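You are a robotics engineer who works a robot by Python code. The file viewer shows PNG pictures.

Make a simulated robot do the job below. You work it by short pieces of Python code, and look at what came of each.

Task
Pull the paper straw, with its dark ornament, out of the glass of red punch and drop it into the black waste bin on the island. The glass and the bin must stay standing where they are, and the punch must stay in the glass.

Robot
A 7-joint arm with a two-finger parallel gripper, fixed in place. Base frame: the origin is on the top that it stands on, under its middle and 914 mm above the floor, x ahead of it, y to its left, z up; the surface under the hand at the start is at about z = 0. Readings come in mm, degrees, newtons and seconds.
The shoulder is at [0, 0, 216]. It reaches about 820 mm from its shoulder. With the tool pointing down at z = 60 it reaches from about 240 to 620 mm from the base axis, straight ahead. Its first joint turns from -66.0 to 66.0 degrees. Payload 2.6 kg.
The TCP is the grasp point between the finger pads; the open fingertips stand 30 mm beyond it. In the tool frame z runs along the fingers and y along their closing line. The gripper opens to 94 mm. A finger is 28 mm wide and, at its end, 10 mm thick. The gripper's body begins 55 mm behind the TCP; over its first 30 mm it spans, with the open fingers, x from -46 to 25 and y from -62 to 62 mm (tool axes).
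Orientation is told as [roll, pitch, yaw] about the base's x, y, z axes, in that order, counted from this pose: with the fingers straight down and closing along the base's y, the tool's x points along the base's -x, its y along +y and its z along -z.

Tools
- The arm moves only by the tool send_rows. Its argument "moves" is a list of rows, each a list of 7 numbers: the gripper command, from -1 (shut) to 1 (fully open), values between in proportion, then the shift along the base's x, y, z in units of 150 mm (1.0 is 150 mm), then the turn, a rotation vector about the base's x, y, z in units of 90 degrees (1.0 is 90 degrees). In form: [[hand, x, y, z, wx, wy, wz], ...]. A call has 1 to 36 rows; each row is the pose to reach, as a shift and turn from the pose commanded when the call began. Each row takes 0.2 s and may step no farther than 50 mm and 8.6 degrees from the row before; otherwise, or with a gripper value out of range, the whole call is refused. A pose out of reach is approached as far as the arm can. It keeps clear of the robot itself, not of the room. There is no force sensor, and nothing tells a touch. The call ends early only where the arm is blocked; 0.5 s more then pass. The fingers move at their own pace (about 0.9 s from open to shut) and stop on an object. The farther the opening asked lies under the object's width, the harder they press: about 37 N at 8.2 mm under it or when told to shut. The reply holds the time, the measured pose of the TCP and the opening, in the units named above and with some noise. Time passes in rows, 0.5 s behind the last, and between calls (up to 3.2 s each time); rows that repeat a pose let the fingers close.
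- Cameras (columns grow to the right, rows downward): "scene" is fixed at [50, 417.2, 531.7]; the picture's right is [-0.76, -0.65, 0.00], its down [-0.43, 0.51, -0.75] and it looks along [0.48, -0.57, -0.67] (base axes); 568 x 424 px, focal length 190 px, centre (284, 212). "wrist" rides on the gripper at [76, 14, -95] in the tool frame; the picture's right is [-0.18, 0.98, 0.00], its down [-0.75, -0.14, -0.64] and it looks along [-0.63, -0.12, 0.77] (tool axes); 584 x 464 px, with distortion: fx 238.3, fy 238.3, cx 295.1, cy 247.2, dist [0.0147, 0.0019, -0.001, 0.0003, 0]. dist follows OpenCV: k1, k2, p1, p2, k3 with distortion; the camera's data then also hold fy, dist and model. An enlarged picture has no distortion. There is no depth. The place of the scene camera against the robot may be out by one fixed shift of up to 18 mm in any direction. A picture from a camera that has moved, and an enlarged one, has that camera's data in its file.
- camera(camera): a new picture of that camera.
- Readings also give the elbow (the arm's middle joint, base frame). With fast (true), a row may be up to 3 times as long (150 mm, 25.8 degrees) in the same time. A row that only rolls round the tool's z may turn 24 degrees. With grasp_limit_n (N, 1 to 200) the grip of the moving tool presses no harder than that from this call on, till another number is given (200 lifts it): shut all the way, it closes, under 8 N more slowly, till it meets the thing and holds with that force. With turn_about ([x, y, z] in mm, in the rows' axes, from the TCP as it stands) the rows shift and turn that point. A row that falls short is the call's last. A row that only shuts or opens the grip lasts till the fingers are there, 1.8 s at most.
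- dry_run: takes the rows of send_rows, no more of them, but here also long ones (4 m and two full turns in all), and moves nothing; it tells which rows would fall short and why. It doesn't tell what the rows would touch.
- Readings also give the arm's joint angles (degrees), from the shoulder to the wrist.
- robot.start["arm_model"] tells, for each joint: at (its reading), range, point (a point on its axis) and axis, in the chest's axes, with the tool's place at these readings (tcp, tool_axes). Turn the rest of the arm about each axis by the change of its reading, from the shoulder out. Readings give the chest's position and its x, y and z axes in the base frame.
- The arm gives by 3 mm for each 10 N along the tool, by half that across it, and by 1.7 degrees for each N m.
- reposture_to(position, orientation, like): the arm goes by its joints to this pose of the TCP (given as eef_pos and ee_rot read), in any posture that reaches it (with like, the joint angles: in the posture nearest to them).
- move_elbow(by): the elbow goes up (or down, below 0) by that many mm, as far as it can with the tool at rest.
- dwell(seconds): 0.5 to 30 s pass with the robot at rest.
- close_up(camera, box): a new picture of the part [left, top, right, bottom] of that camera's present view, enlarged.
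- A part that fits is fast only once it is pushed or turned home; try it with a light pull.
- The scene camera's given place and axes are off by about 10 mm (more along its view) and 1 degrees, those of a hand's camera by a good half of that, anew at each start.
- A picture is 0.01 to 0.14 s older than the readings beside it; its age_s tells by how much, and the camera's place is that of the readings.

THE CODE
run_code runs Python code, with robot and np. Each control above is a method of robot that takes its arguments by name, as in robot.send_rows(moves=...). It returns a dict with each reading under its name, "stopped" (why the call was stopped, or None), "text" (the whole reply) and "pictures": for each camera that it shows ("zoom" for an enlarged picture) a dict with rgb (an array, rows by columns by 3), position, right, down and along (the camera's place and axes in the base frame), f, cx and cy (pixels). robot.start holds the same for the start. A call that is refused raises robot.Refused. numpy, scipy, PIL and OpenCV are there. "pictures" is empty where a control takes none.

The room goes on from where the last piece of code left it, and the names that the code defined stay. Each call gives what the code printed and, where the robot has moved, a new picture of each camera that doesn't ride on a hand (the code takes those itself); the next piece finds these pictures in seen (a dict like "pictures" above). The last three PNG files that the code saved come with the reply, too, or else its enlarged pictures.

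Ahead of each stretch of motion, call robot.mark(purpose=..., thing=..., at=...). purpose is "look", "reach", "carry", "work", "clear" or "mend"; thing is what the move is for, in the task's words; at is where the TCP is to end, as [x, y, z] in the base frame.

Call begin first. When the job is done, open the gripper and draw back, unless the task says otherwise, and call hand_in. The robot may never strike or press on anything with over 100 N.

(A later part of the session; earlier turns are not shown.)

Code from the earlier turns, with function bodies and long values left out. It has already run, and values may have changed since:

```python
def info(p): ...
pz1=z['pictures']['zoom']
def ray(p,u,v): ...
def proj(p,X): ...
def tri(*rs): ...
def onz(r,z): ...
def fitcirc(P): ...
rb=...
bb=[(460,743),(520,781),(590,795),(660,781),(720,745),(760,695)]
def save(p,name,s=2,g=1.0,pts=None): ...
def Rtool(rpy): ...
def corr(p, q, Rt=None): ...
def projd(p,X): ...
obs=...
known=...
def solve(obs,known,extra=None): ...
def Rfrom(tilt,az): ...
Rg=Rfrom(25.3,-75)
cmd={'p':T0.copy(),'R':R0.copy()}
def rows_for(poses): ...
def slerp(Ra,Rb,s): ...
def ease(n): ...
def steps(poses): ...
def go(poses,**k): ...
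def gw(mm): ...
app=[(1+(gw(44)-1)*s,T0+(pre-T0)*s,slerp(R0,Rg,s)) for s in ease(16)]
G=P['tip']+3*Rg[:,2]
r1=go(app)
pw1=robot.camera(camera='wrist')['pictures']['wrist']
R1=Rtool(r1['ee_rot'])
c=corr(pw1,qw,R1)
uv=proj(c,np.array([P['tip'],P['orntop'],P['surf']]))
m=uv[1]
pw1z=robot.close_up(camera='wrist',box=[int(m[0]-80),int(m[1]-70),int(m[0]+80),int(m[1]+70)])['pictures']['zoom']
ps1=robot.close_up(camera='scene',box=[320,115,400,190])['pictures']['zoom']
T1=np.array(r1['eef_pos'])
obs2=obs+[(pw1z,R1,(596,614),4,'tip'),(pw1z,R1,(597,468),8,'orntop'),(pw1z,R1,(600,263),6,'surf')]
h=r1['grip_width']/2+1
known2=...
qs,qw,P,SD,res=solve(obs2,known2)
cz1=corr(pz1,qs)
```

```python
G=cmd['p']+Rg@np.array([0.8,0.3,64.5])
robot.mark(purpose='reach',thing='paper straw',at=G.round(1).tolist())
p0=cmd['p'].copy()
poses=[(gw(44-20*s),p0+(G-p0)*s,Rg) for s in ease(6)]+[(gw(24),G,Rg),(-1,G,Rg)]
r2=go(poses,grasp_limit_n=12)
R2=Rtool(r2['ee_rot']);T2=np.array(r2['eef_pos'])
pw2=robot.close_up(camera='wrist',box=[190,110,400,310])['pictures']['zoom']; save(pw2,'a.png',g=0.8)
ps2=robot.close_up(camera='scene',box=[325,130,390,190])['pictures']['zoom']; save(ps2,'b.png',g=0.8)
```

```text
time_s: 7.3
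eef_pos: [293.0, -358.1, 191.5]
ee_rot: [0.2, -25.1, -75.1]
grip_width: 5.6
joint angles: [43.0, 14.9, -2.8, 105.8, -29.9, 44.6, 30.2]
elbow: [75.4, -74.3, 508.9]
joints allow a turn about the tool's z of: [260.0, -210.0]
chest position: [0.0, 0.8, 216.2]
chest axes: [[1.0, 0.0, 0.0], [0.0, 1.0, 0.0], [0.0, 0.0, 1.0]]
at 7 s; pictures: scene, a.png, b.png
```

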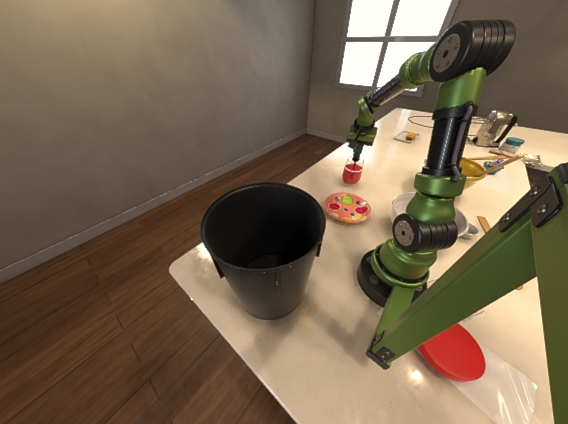

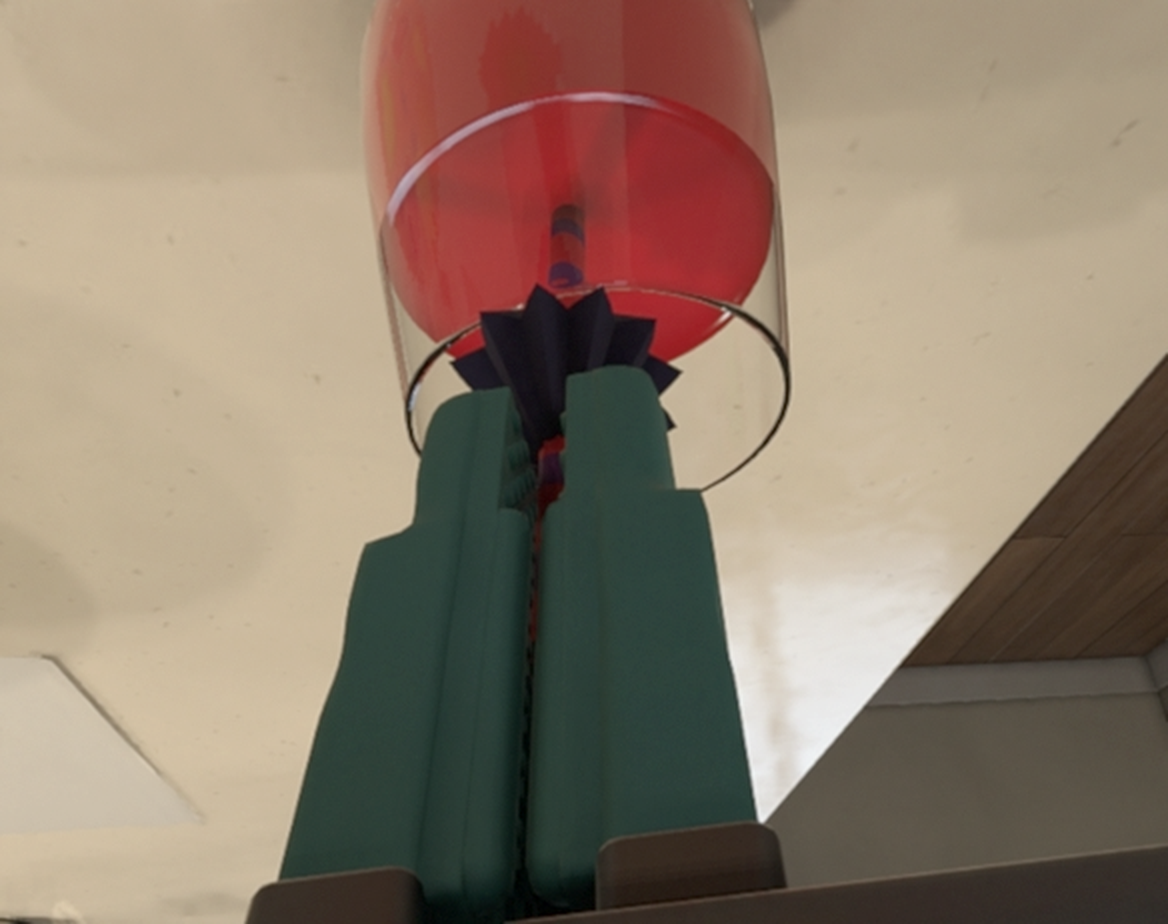

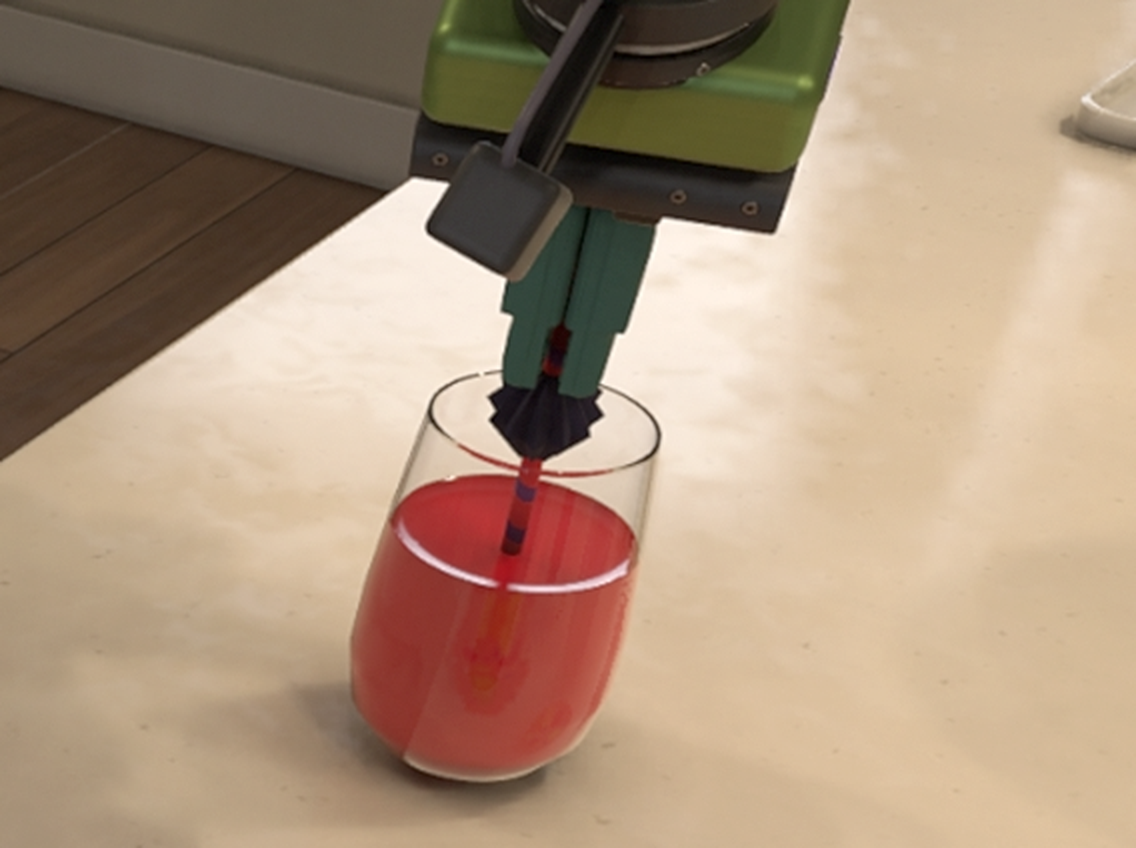

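```python
p0=cmd['p'].copy(); L=p0+np.array([-8,31,145.])
robot.mark(purpose='work',thing='paper straw out of the glass',at=L.round(1).tolist())
r3=go([(-1,p0+(L-p0)*s,Rg) for s in ease(10)])
R3=Rtool(r3['ee_rot']);T3=np.array(r3['eef_pos'])
axis_pts=[T3+R3[:,2]*d for d in (0,180,190,200,210,220)]
pw3=robot.close_up(camera='wrist',box=[190,40,400,260])['pictures']['zoom']; save(corr(pw3,qw,R3),'a.png',g=0.8,pts=axis_pts)
ps3=robot.close_up(camera='scene',box=[315,95,405,190])['pictures']['zoom']; save(corr(ps3,qs),'b.png',g=0.8,pts=axis_pts)
```

```text
time_s: 9.7
eef_pos: [286.5, -326.8, 340.2]
ee_rot: [0.2, -25.1, -75.1]
grip_width: 5.7
joint angles: [40.4, 4.0, -2.5, 91.7, -35.2, 74.6, 15.4]
elbow: [38.1, -32.7, 523.0]
joints allow a turn about the tool's z of: [150.0, -190.0]
chest position: [0.0, 0.8, 216.2]
chest axes: [[1.0, 0.0, 0.0], [0.0, 1.0, 0.0], [0.0, 0.0, 1.0]]
at 10 s; pictures: scene, a.png, b.png
```

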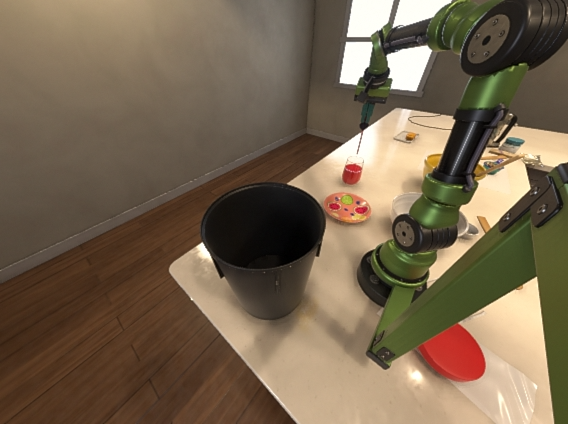

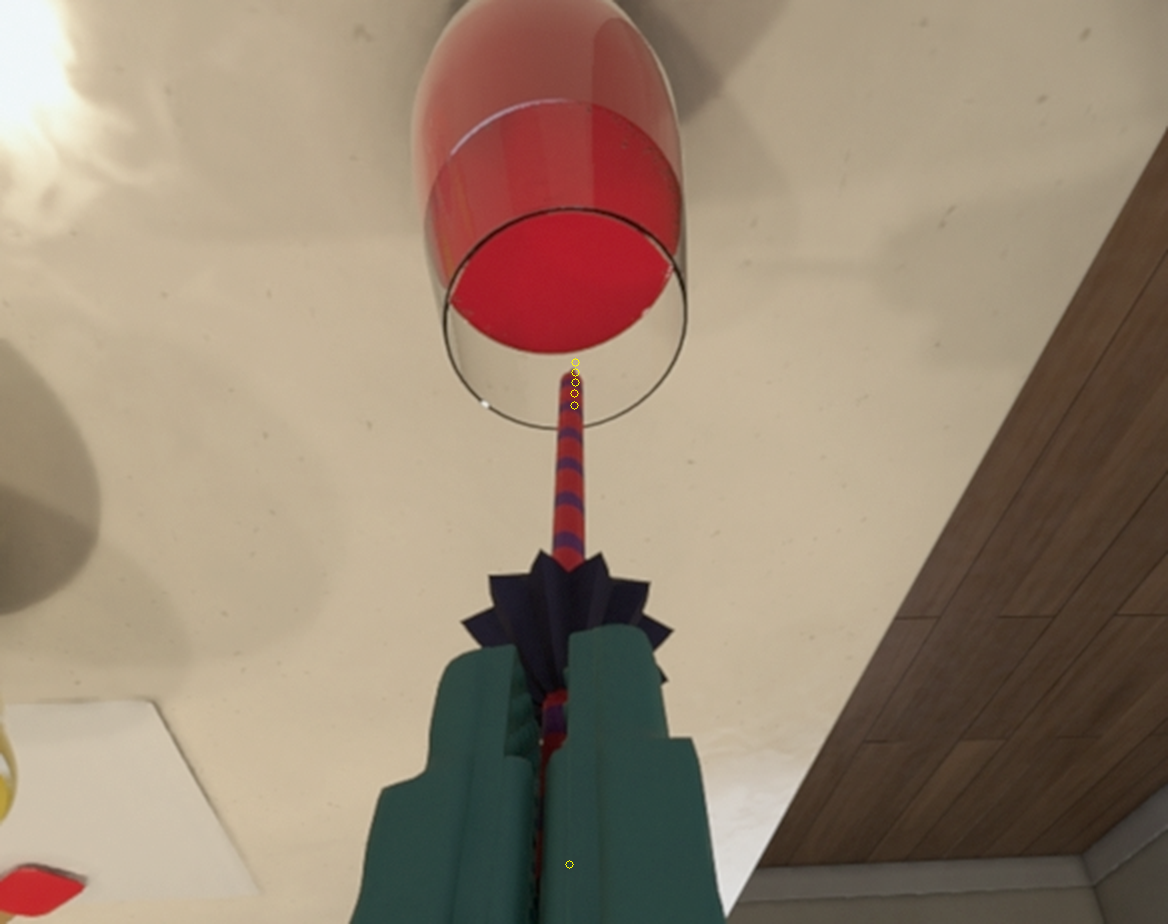

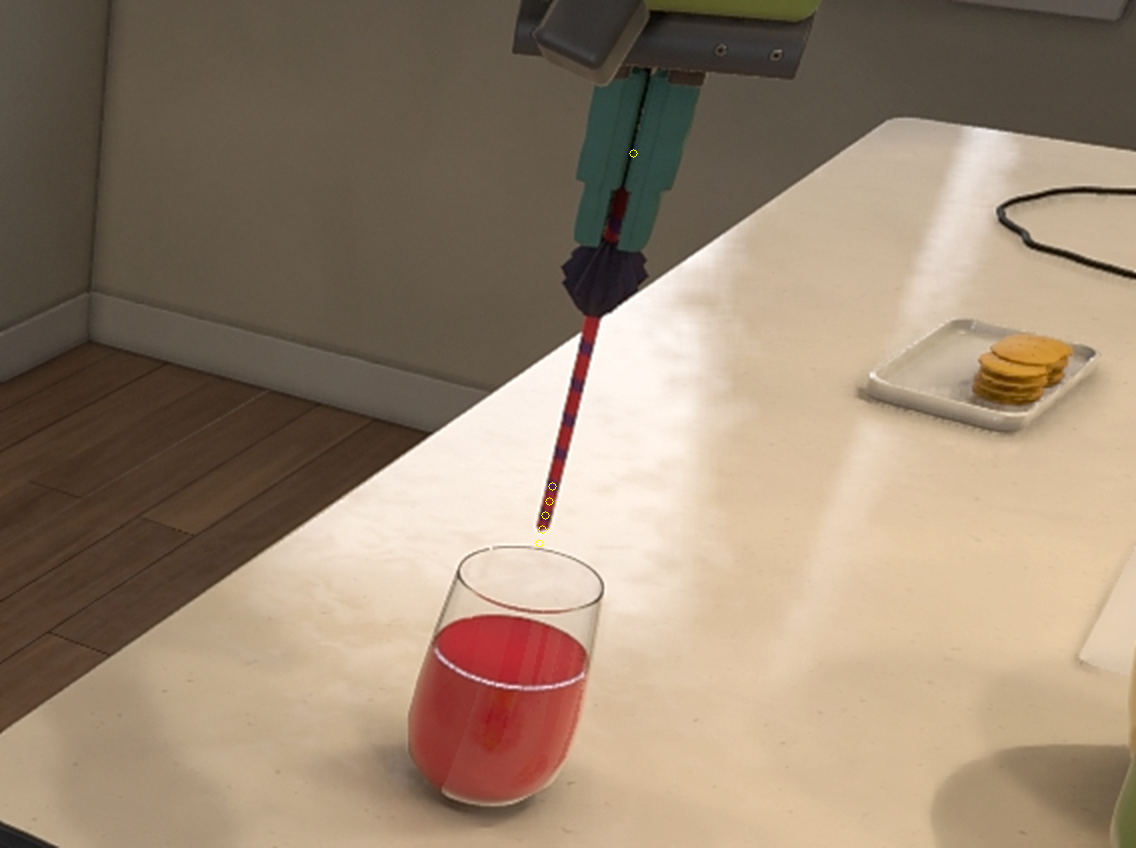

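```python
from scipy.interpolate import CubicSpline
W=np.array([[*cmd['p'],25.3,-75],[290,-235,428,25,-56],[287,-75,492,25,-22],[252,72,508,23,10],[219,166,488,17,27],[230,196,412,10,30],[245,208,325,4,30]])
d=np.r_[0,np.cumsum(np.linalg.norm(np.diff(W[:,:3],axis=0),axis=1))]
cs=CubicSpline(d,W,bc_type='natural')
N=28
t=(np.arange(N)+0.5)/N; v=np.minimum(1,np.minimum(np.sin(np.pi/2*np.minimum(t/0.2,1)),np.sin(np.pi/2*np.minimum((1-t)/0.3,1)))); s=np.cumsum(v)/v.sum()
Q=cs(s*d[-1]); carry=[(-1,q[:3],Rfrom(q[3],q[4])) for q in Q]
B=np.array([255,214.])
np.set_printoptions(precision=0,suppress=True)
for g,p,R in carry:
    E=p+208*R[:,2]; print(p,E,round(np.linalg.norm(E[:2]-B)))
np.set_printoptions(precision=1,suppress=True)
print(steps(carry))
print(robot.dry_run(moves=rows_for(carry))['text'])
```

```text
[ 285. -324.  342.] [ 309. -409.  154.] 625
[ 286. -315.  352.] [ 313. -400.  164.] 616
[ 287. -301.  367.] [ 317. -384.  179.] 601
[ 288. -283.  386.] [ 324. -364.  198.] 582
[ 289. -261.  407.] [ 331. -339.  219.] 558
[ 290. -237.  427.] [ 339. -310.  238.] 530
[ 291. -210.  444.] [ 346. -278.  255.] 500
[ 291. -181.  458.] [ 354. -243.  270.] 468
[ 291. -152.  470.] [ 360. -207.  282.] 433
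[ 290. -121.  480.] [ 365. -168.  292.] 397
[288. -91. 489.] [ 368. -128.  300.] 361
[285. -60. 495.] [369. -88. 306.] 323
[281. -30. 500.] [366. -49. 311.] 285
[274.  -0. 504.] [361.  -8. 314.] 246
[266.  30. 506.] [351.  32. 316.] 206
[256.  62. 508.] [337.  73. 317.] 163
[243.  94. 508.] [319. 114. 316.] 119
[231. 126. 506.] [299. 151. 311.] 76
[221. 154. 497.] [281. 182. 299.] 41
[219. 175. 478.] [269. 201. 277.] 19
[222. 187. 450.] [263. 210. 247.] 9
[229. 195. 419.] [262. 214. 215.] 7
[234. 199. 391.] [261. 215. 186.] 6
[238. 203. 368.] [260. 215. 162.] 5
[241. 205. 350.] [259. 215. 143.] 4
[243. 207. 336.] [258. 215. 129.] 3
[245. 208. 328.] [258. 215. 120.] 3
[245. 208. 325.] [258. 215. 118.] 3
(array([ 4.5, 13. , 20.6, 26.4, 30.1, 31.5, 31.7, 31.9, 32.1, 32.1, 31.8,
       31.2, 30.7, 30.9, 31.7, 33.2, 35. , 34.3, 30.7, 28.2, 31. , 32. ,
       28.6, 23.8, 18.9, 13.8,  8.5,  2.8]), array([0.6, 1.8, 2.9, 3.8, 4.5, 5.1, 5.5, 5.9, 6.3, 6.5, 6.6, 6.7, 6.7,
       6.7, 6.7, 6.6, 6.6, 6.2, 5.2, 4. , 3. , 2.6, 2.1, 1.6, 1.2, 0.9,
       0.5, 0.2]))
every row is in reach
at 10 s; pictures: scene
```

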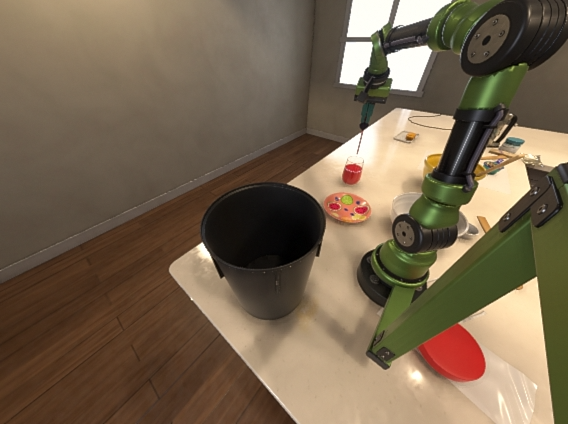

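```python
robot.mark(purpose='carry',thing='paper straw to the black waste bin',at=carry[-1][1].round(1).tolist())
r4=go(carry)
R4=Rtool(r4['ee_rot']);T4=np.array(r4['eef_pos'])
pw4=robot.camera(camera='wrist')['pictures']['wrist']; save(pw4,'a.png',g=0.7)
ps4=robot.close_up(camera='scene',box=[170,130,380,330])['pictures']['zoom']; save(ps4,'b.png',g=0.7)
```

```text
time_s: 15.7
eef_pos: [245.5, 208.2, 324.9]
ee_rot: [0.0, -4.3, 30.0]
grip_width: 5.8
joint angles: [9.8, -8.7, 44.8, 101.5, -23.6, 96.6, -25.2]
elbow: [-22.9, 21.3, 525.5]
joints allow a turn about the tool's z of: [200.0, -150.0]
chest position: [0.0, 0.8, 216.2]
chest axes: [[1.0, 0.0, 0.0], [0.0, 1.0, 0.0], [0.0, 0.0, 1.0]]
at 16 s; pictures: scene, a.png, b.png
```

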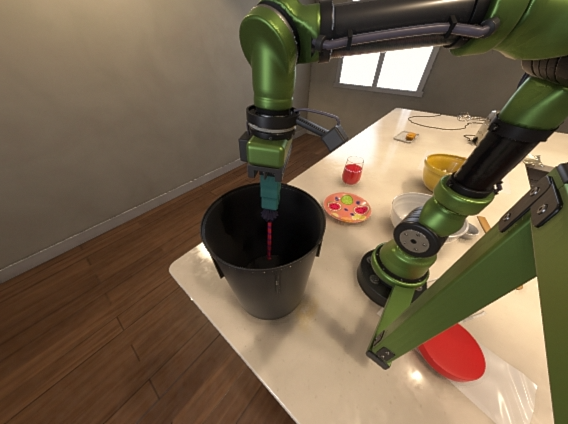

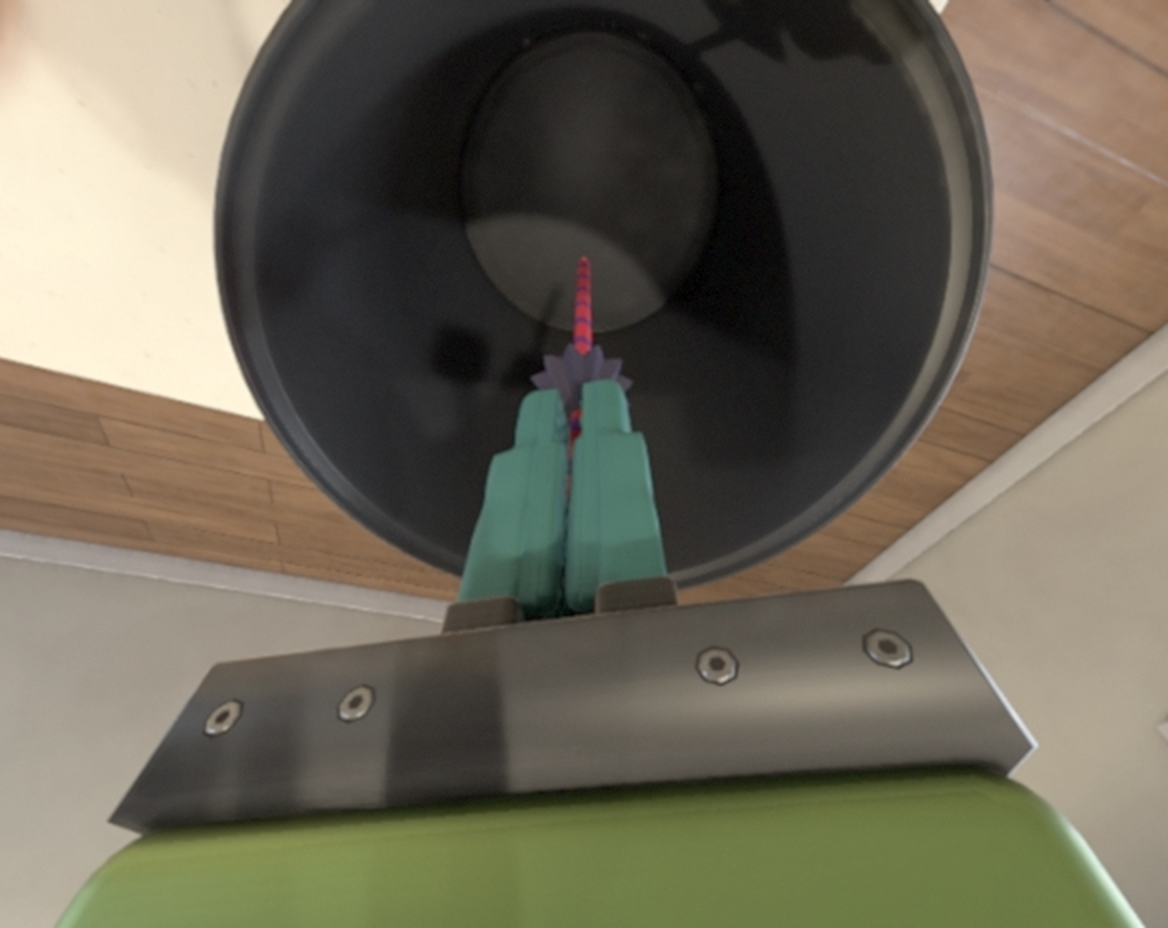

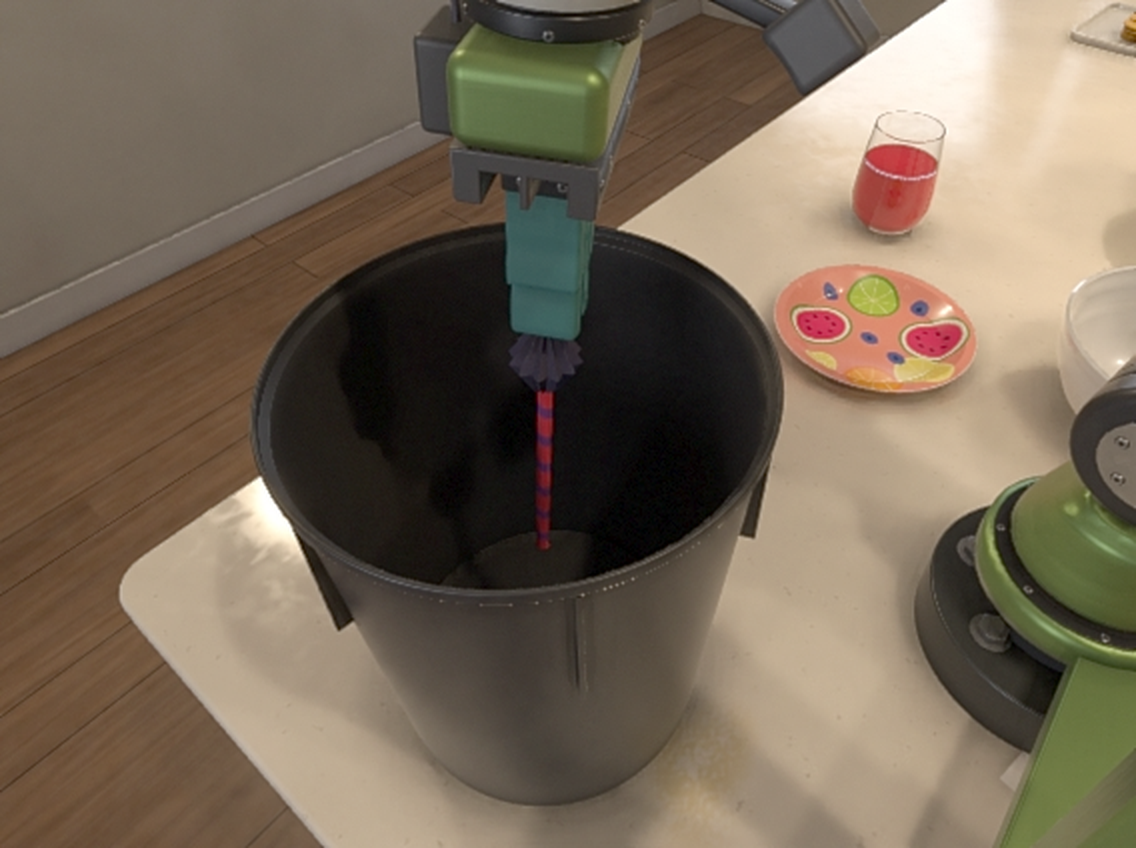

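```python
p0=cmd['p'].copy(); Rc=cmd['R'].copy(); U=np.array([232,190,425.]); Ru=Rfrom(8,30)
poses=[(1,p0,Rc)]+[(1,p0+(U-p0)*s,slerp(Rc,Ru,s)) for s in ease(6)]
t=robot.dry_run(moves=rows_for(poses))['text']; print(t)
if 'every row is in reach' in t:
    robot.mark(purpose='clear',thing='paper straw in the black waste bin',at=U.tolist())
    r5=go(poses)
    pw5=robot.close_up(camera='wrist',box=[150,0,450,260])['pictures']['zoom']; save(pw5,'a.png',g=0.7)
    ps5=robot.close_up(camera='scene',box=[180,170,350,330])['pictures']['zoom']; save(ps5,'b.png',g=0.6)
    ps6=robot.close_up(camera='scene',box=[330,144,380,190])['pictures']['zoom']; save(ps6,'c.png')
```

```text
every row is in reach
time_s: 18.6
eef_pos: [233.7, 190.3, 424.2]
ee_rot: [0.2, -7.9, 29.9]
grip_width: 94.0
joint angles: [9.4, -12.7, 38.1, 86.3, -31.3, 117.8, -39.6]
elbow: [-44.5, 27.0, 522.5]
joints allow a turn about the tool's z of: [160.0, -140.0]
chest position: [0.0, 0.8, 216.2]
chest axes: [[1.0, 0.0, 0.0], [0.0, 1.0, 0.0], [0.0, 0.0, 1.0]]
at 19 s; pictures: scene, a.png, b.png, c.png
```

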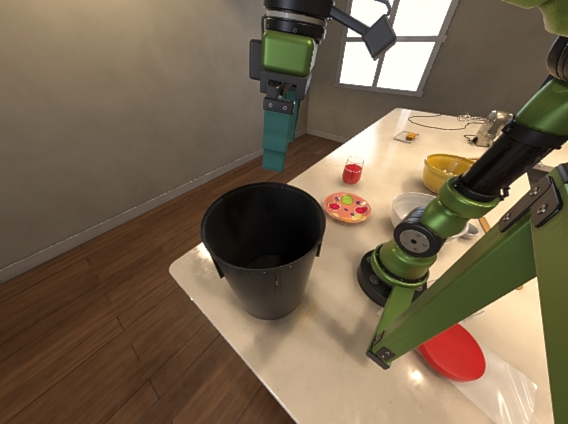

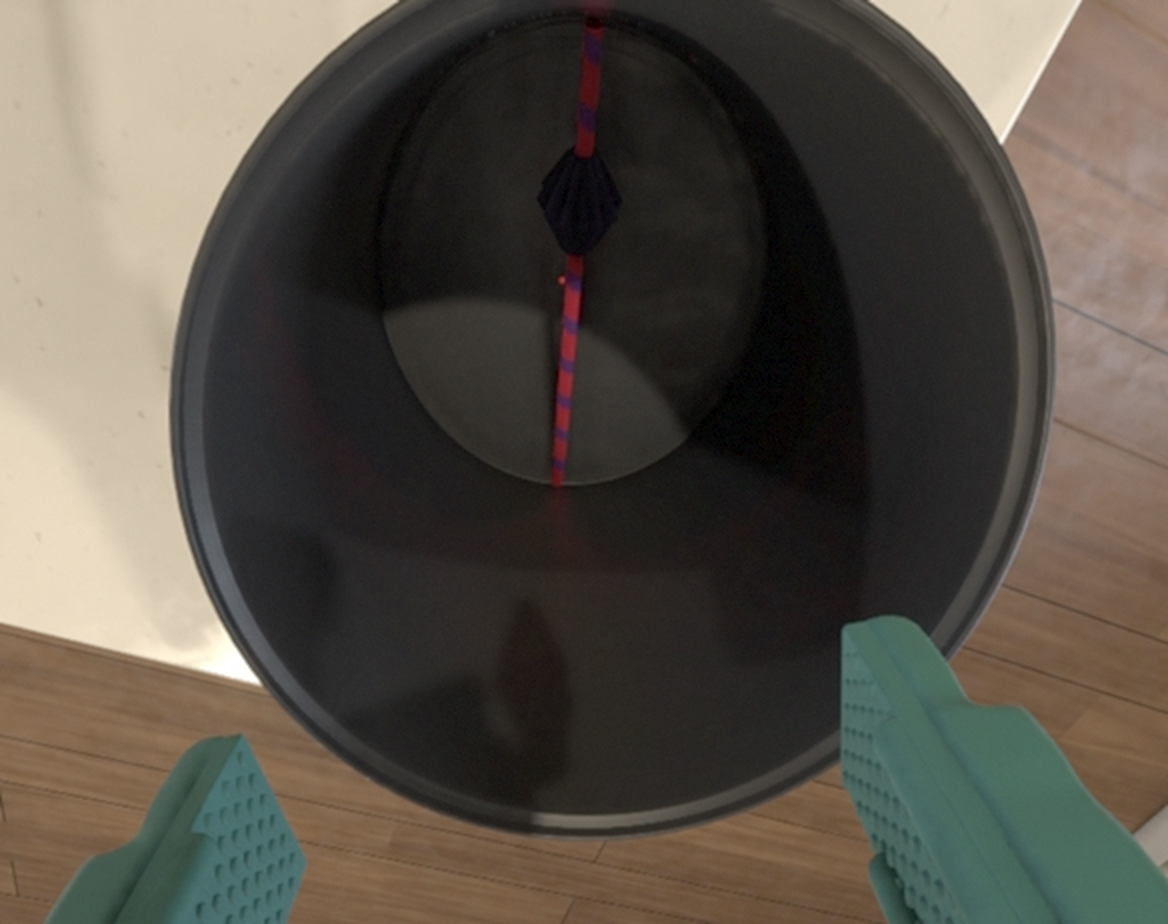

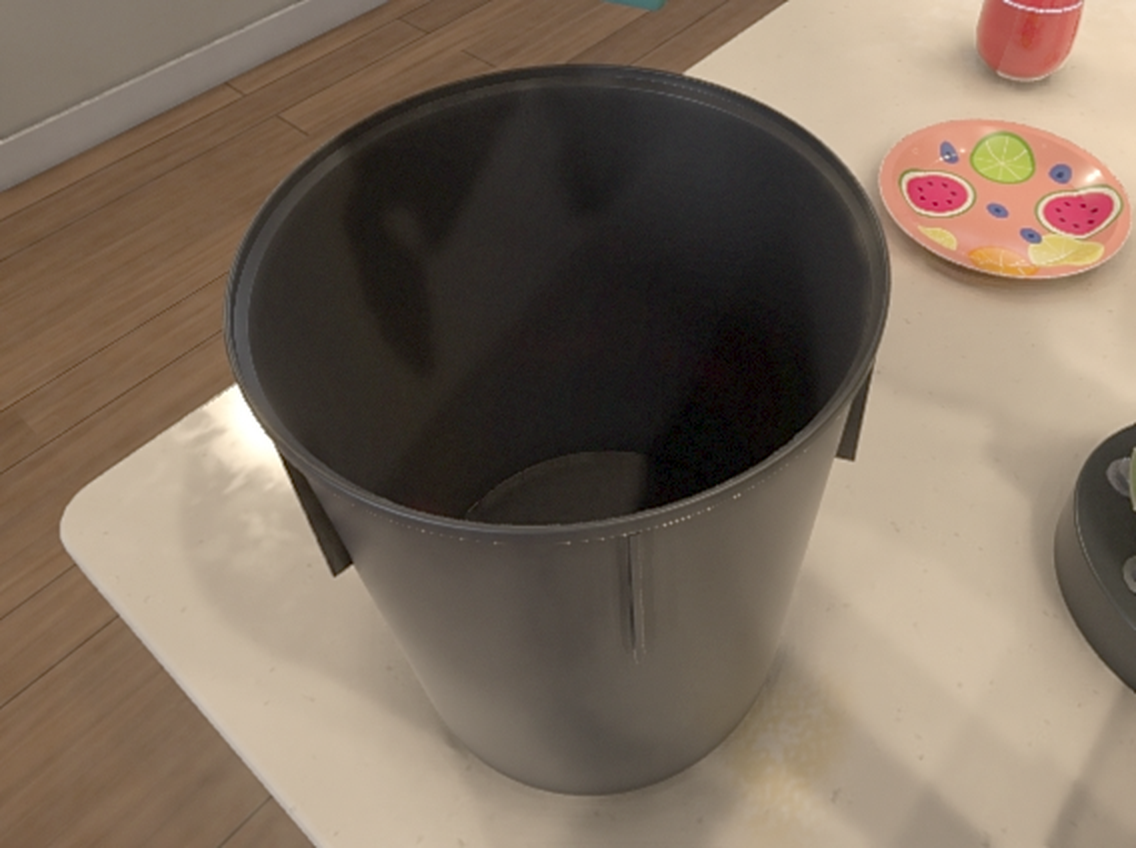

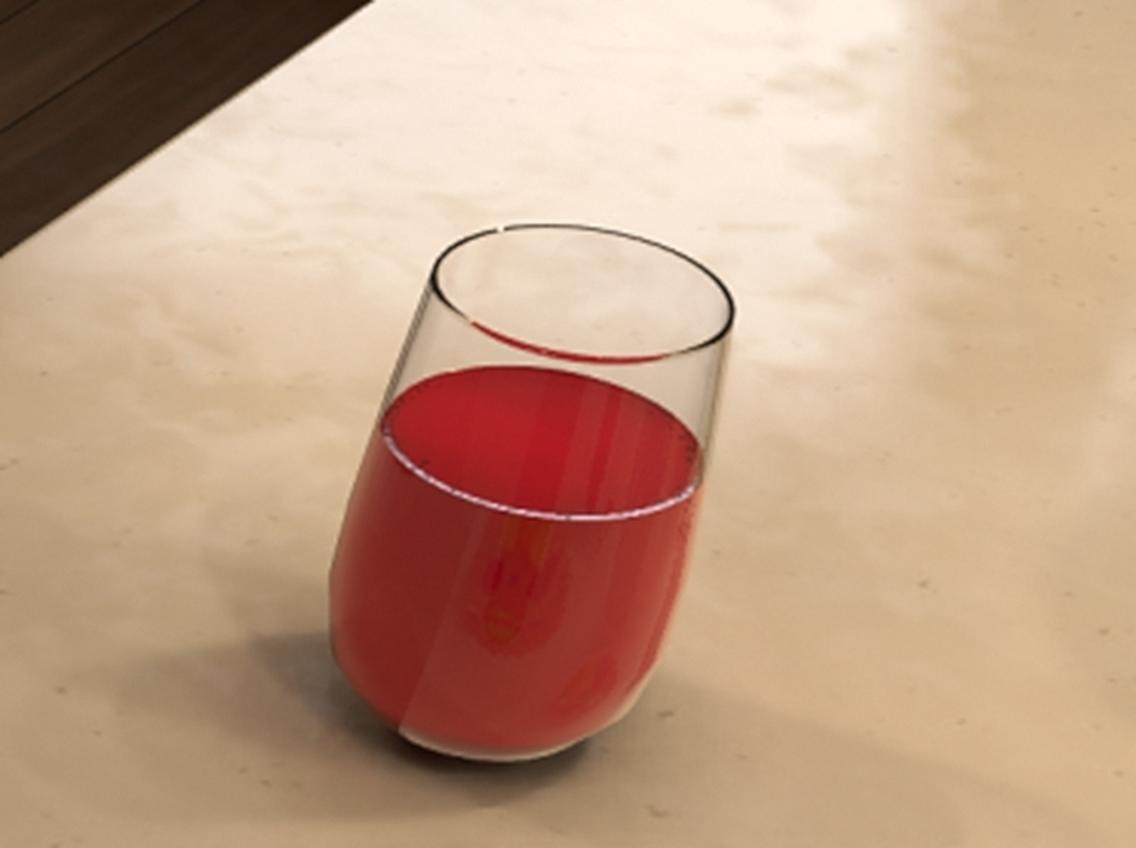

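```python
p=robot.close_up(camera='scene',box=[295,165,395,245])['pictures']['zoom']; save(p,'a.png')
p=robot.camera(camera='wrist')['pictures']['wrist']; save(p,'b.png',g=0.8)
```

```text
at 19 s; pictures: a.png, b.png
```

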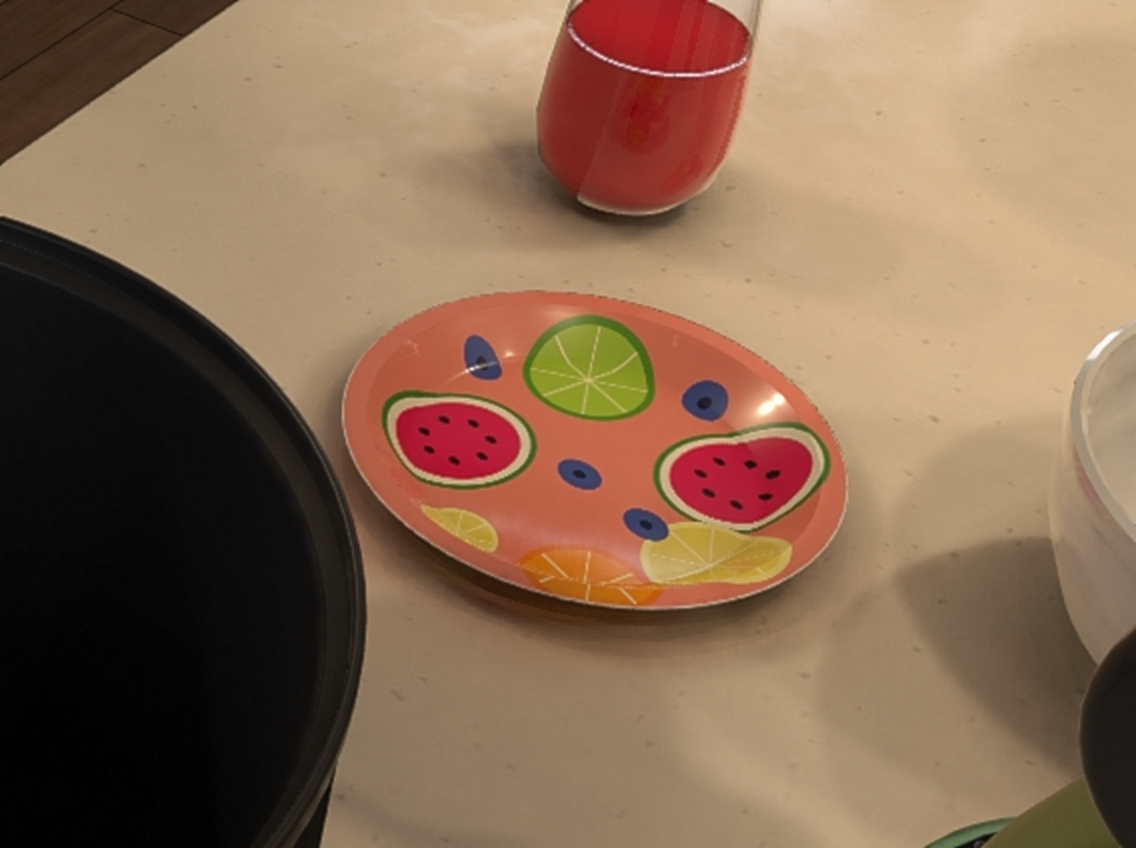

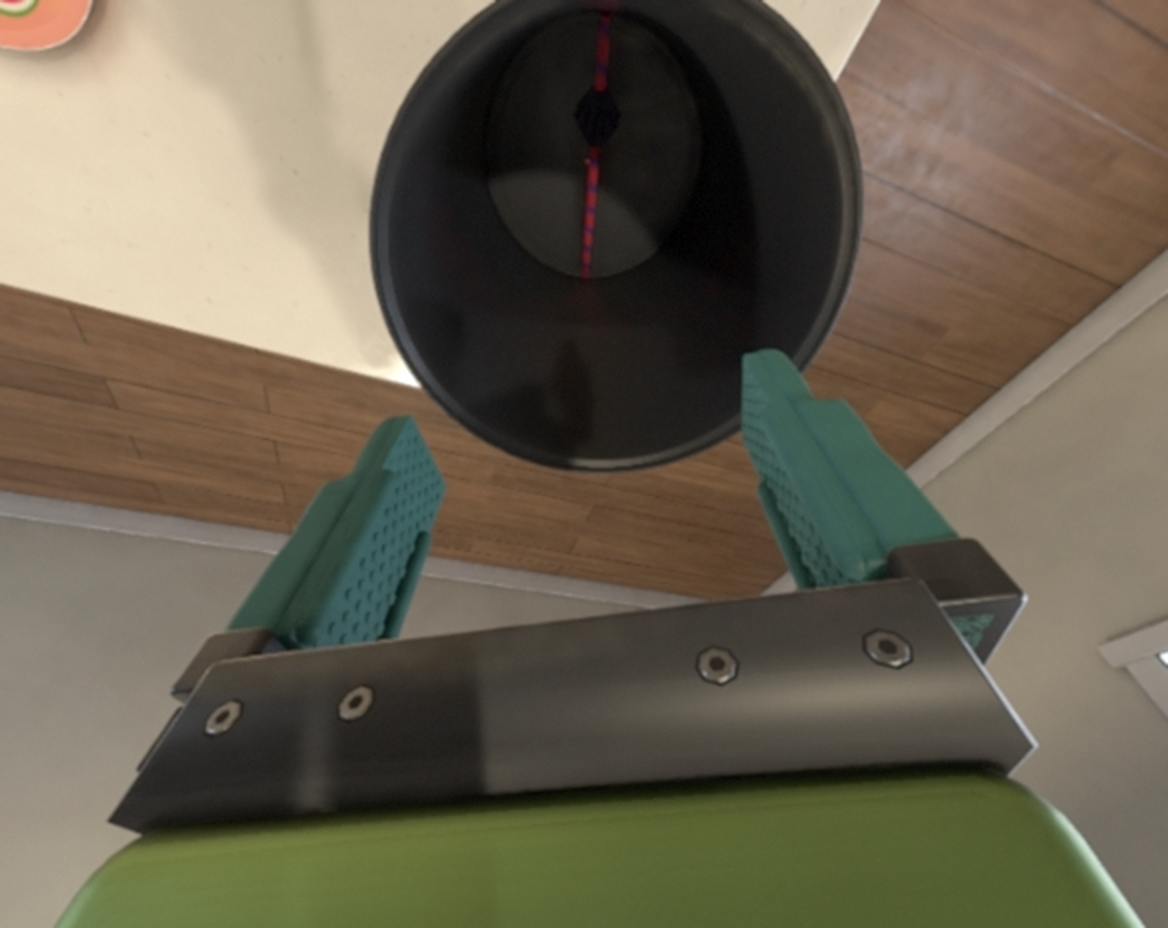

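Request:
hand_in()

```text
Handed in.
```

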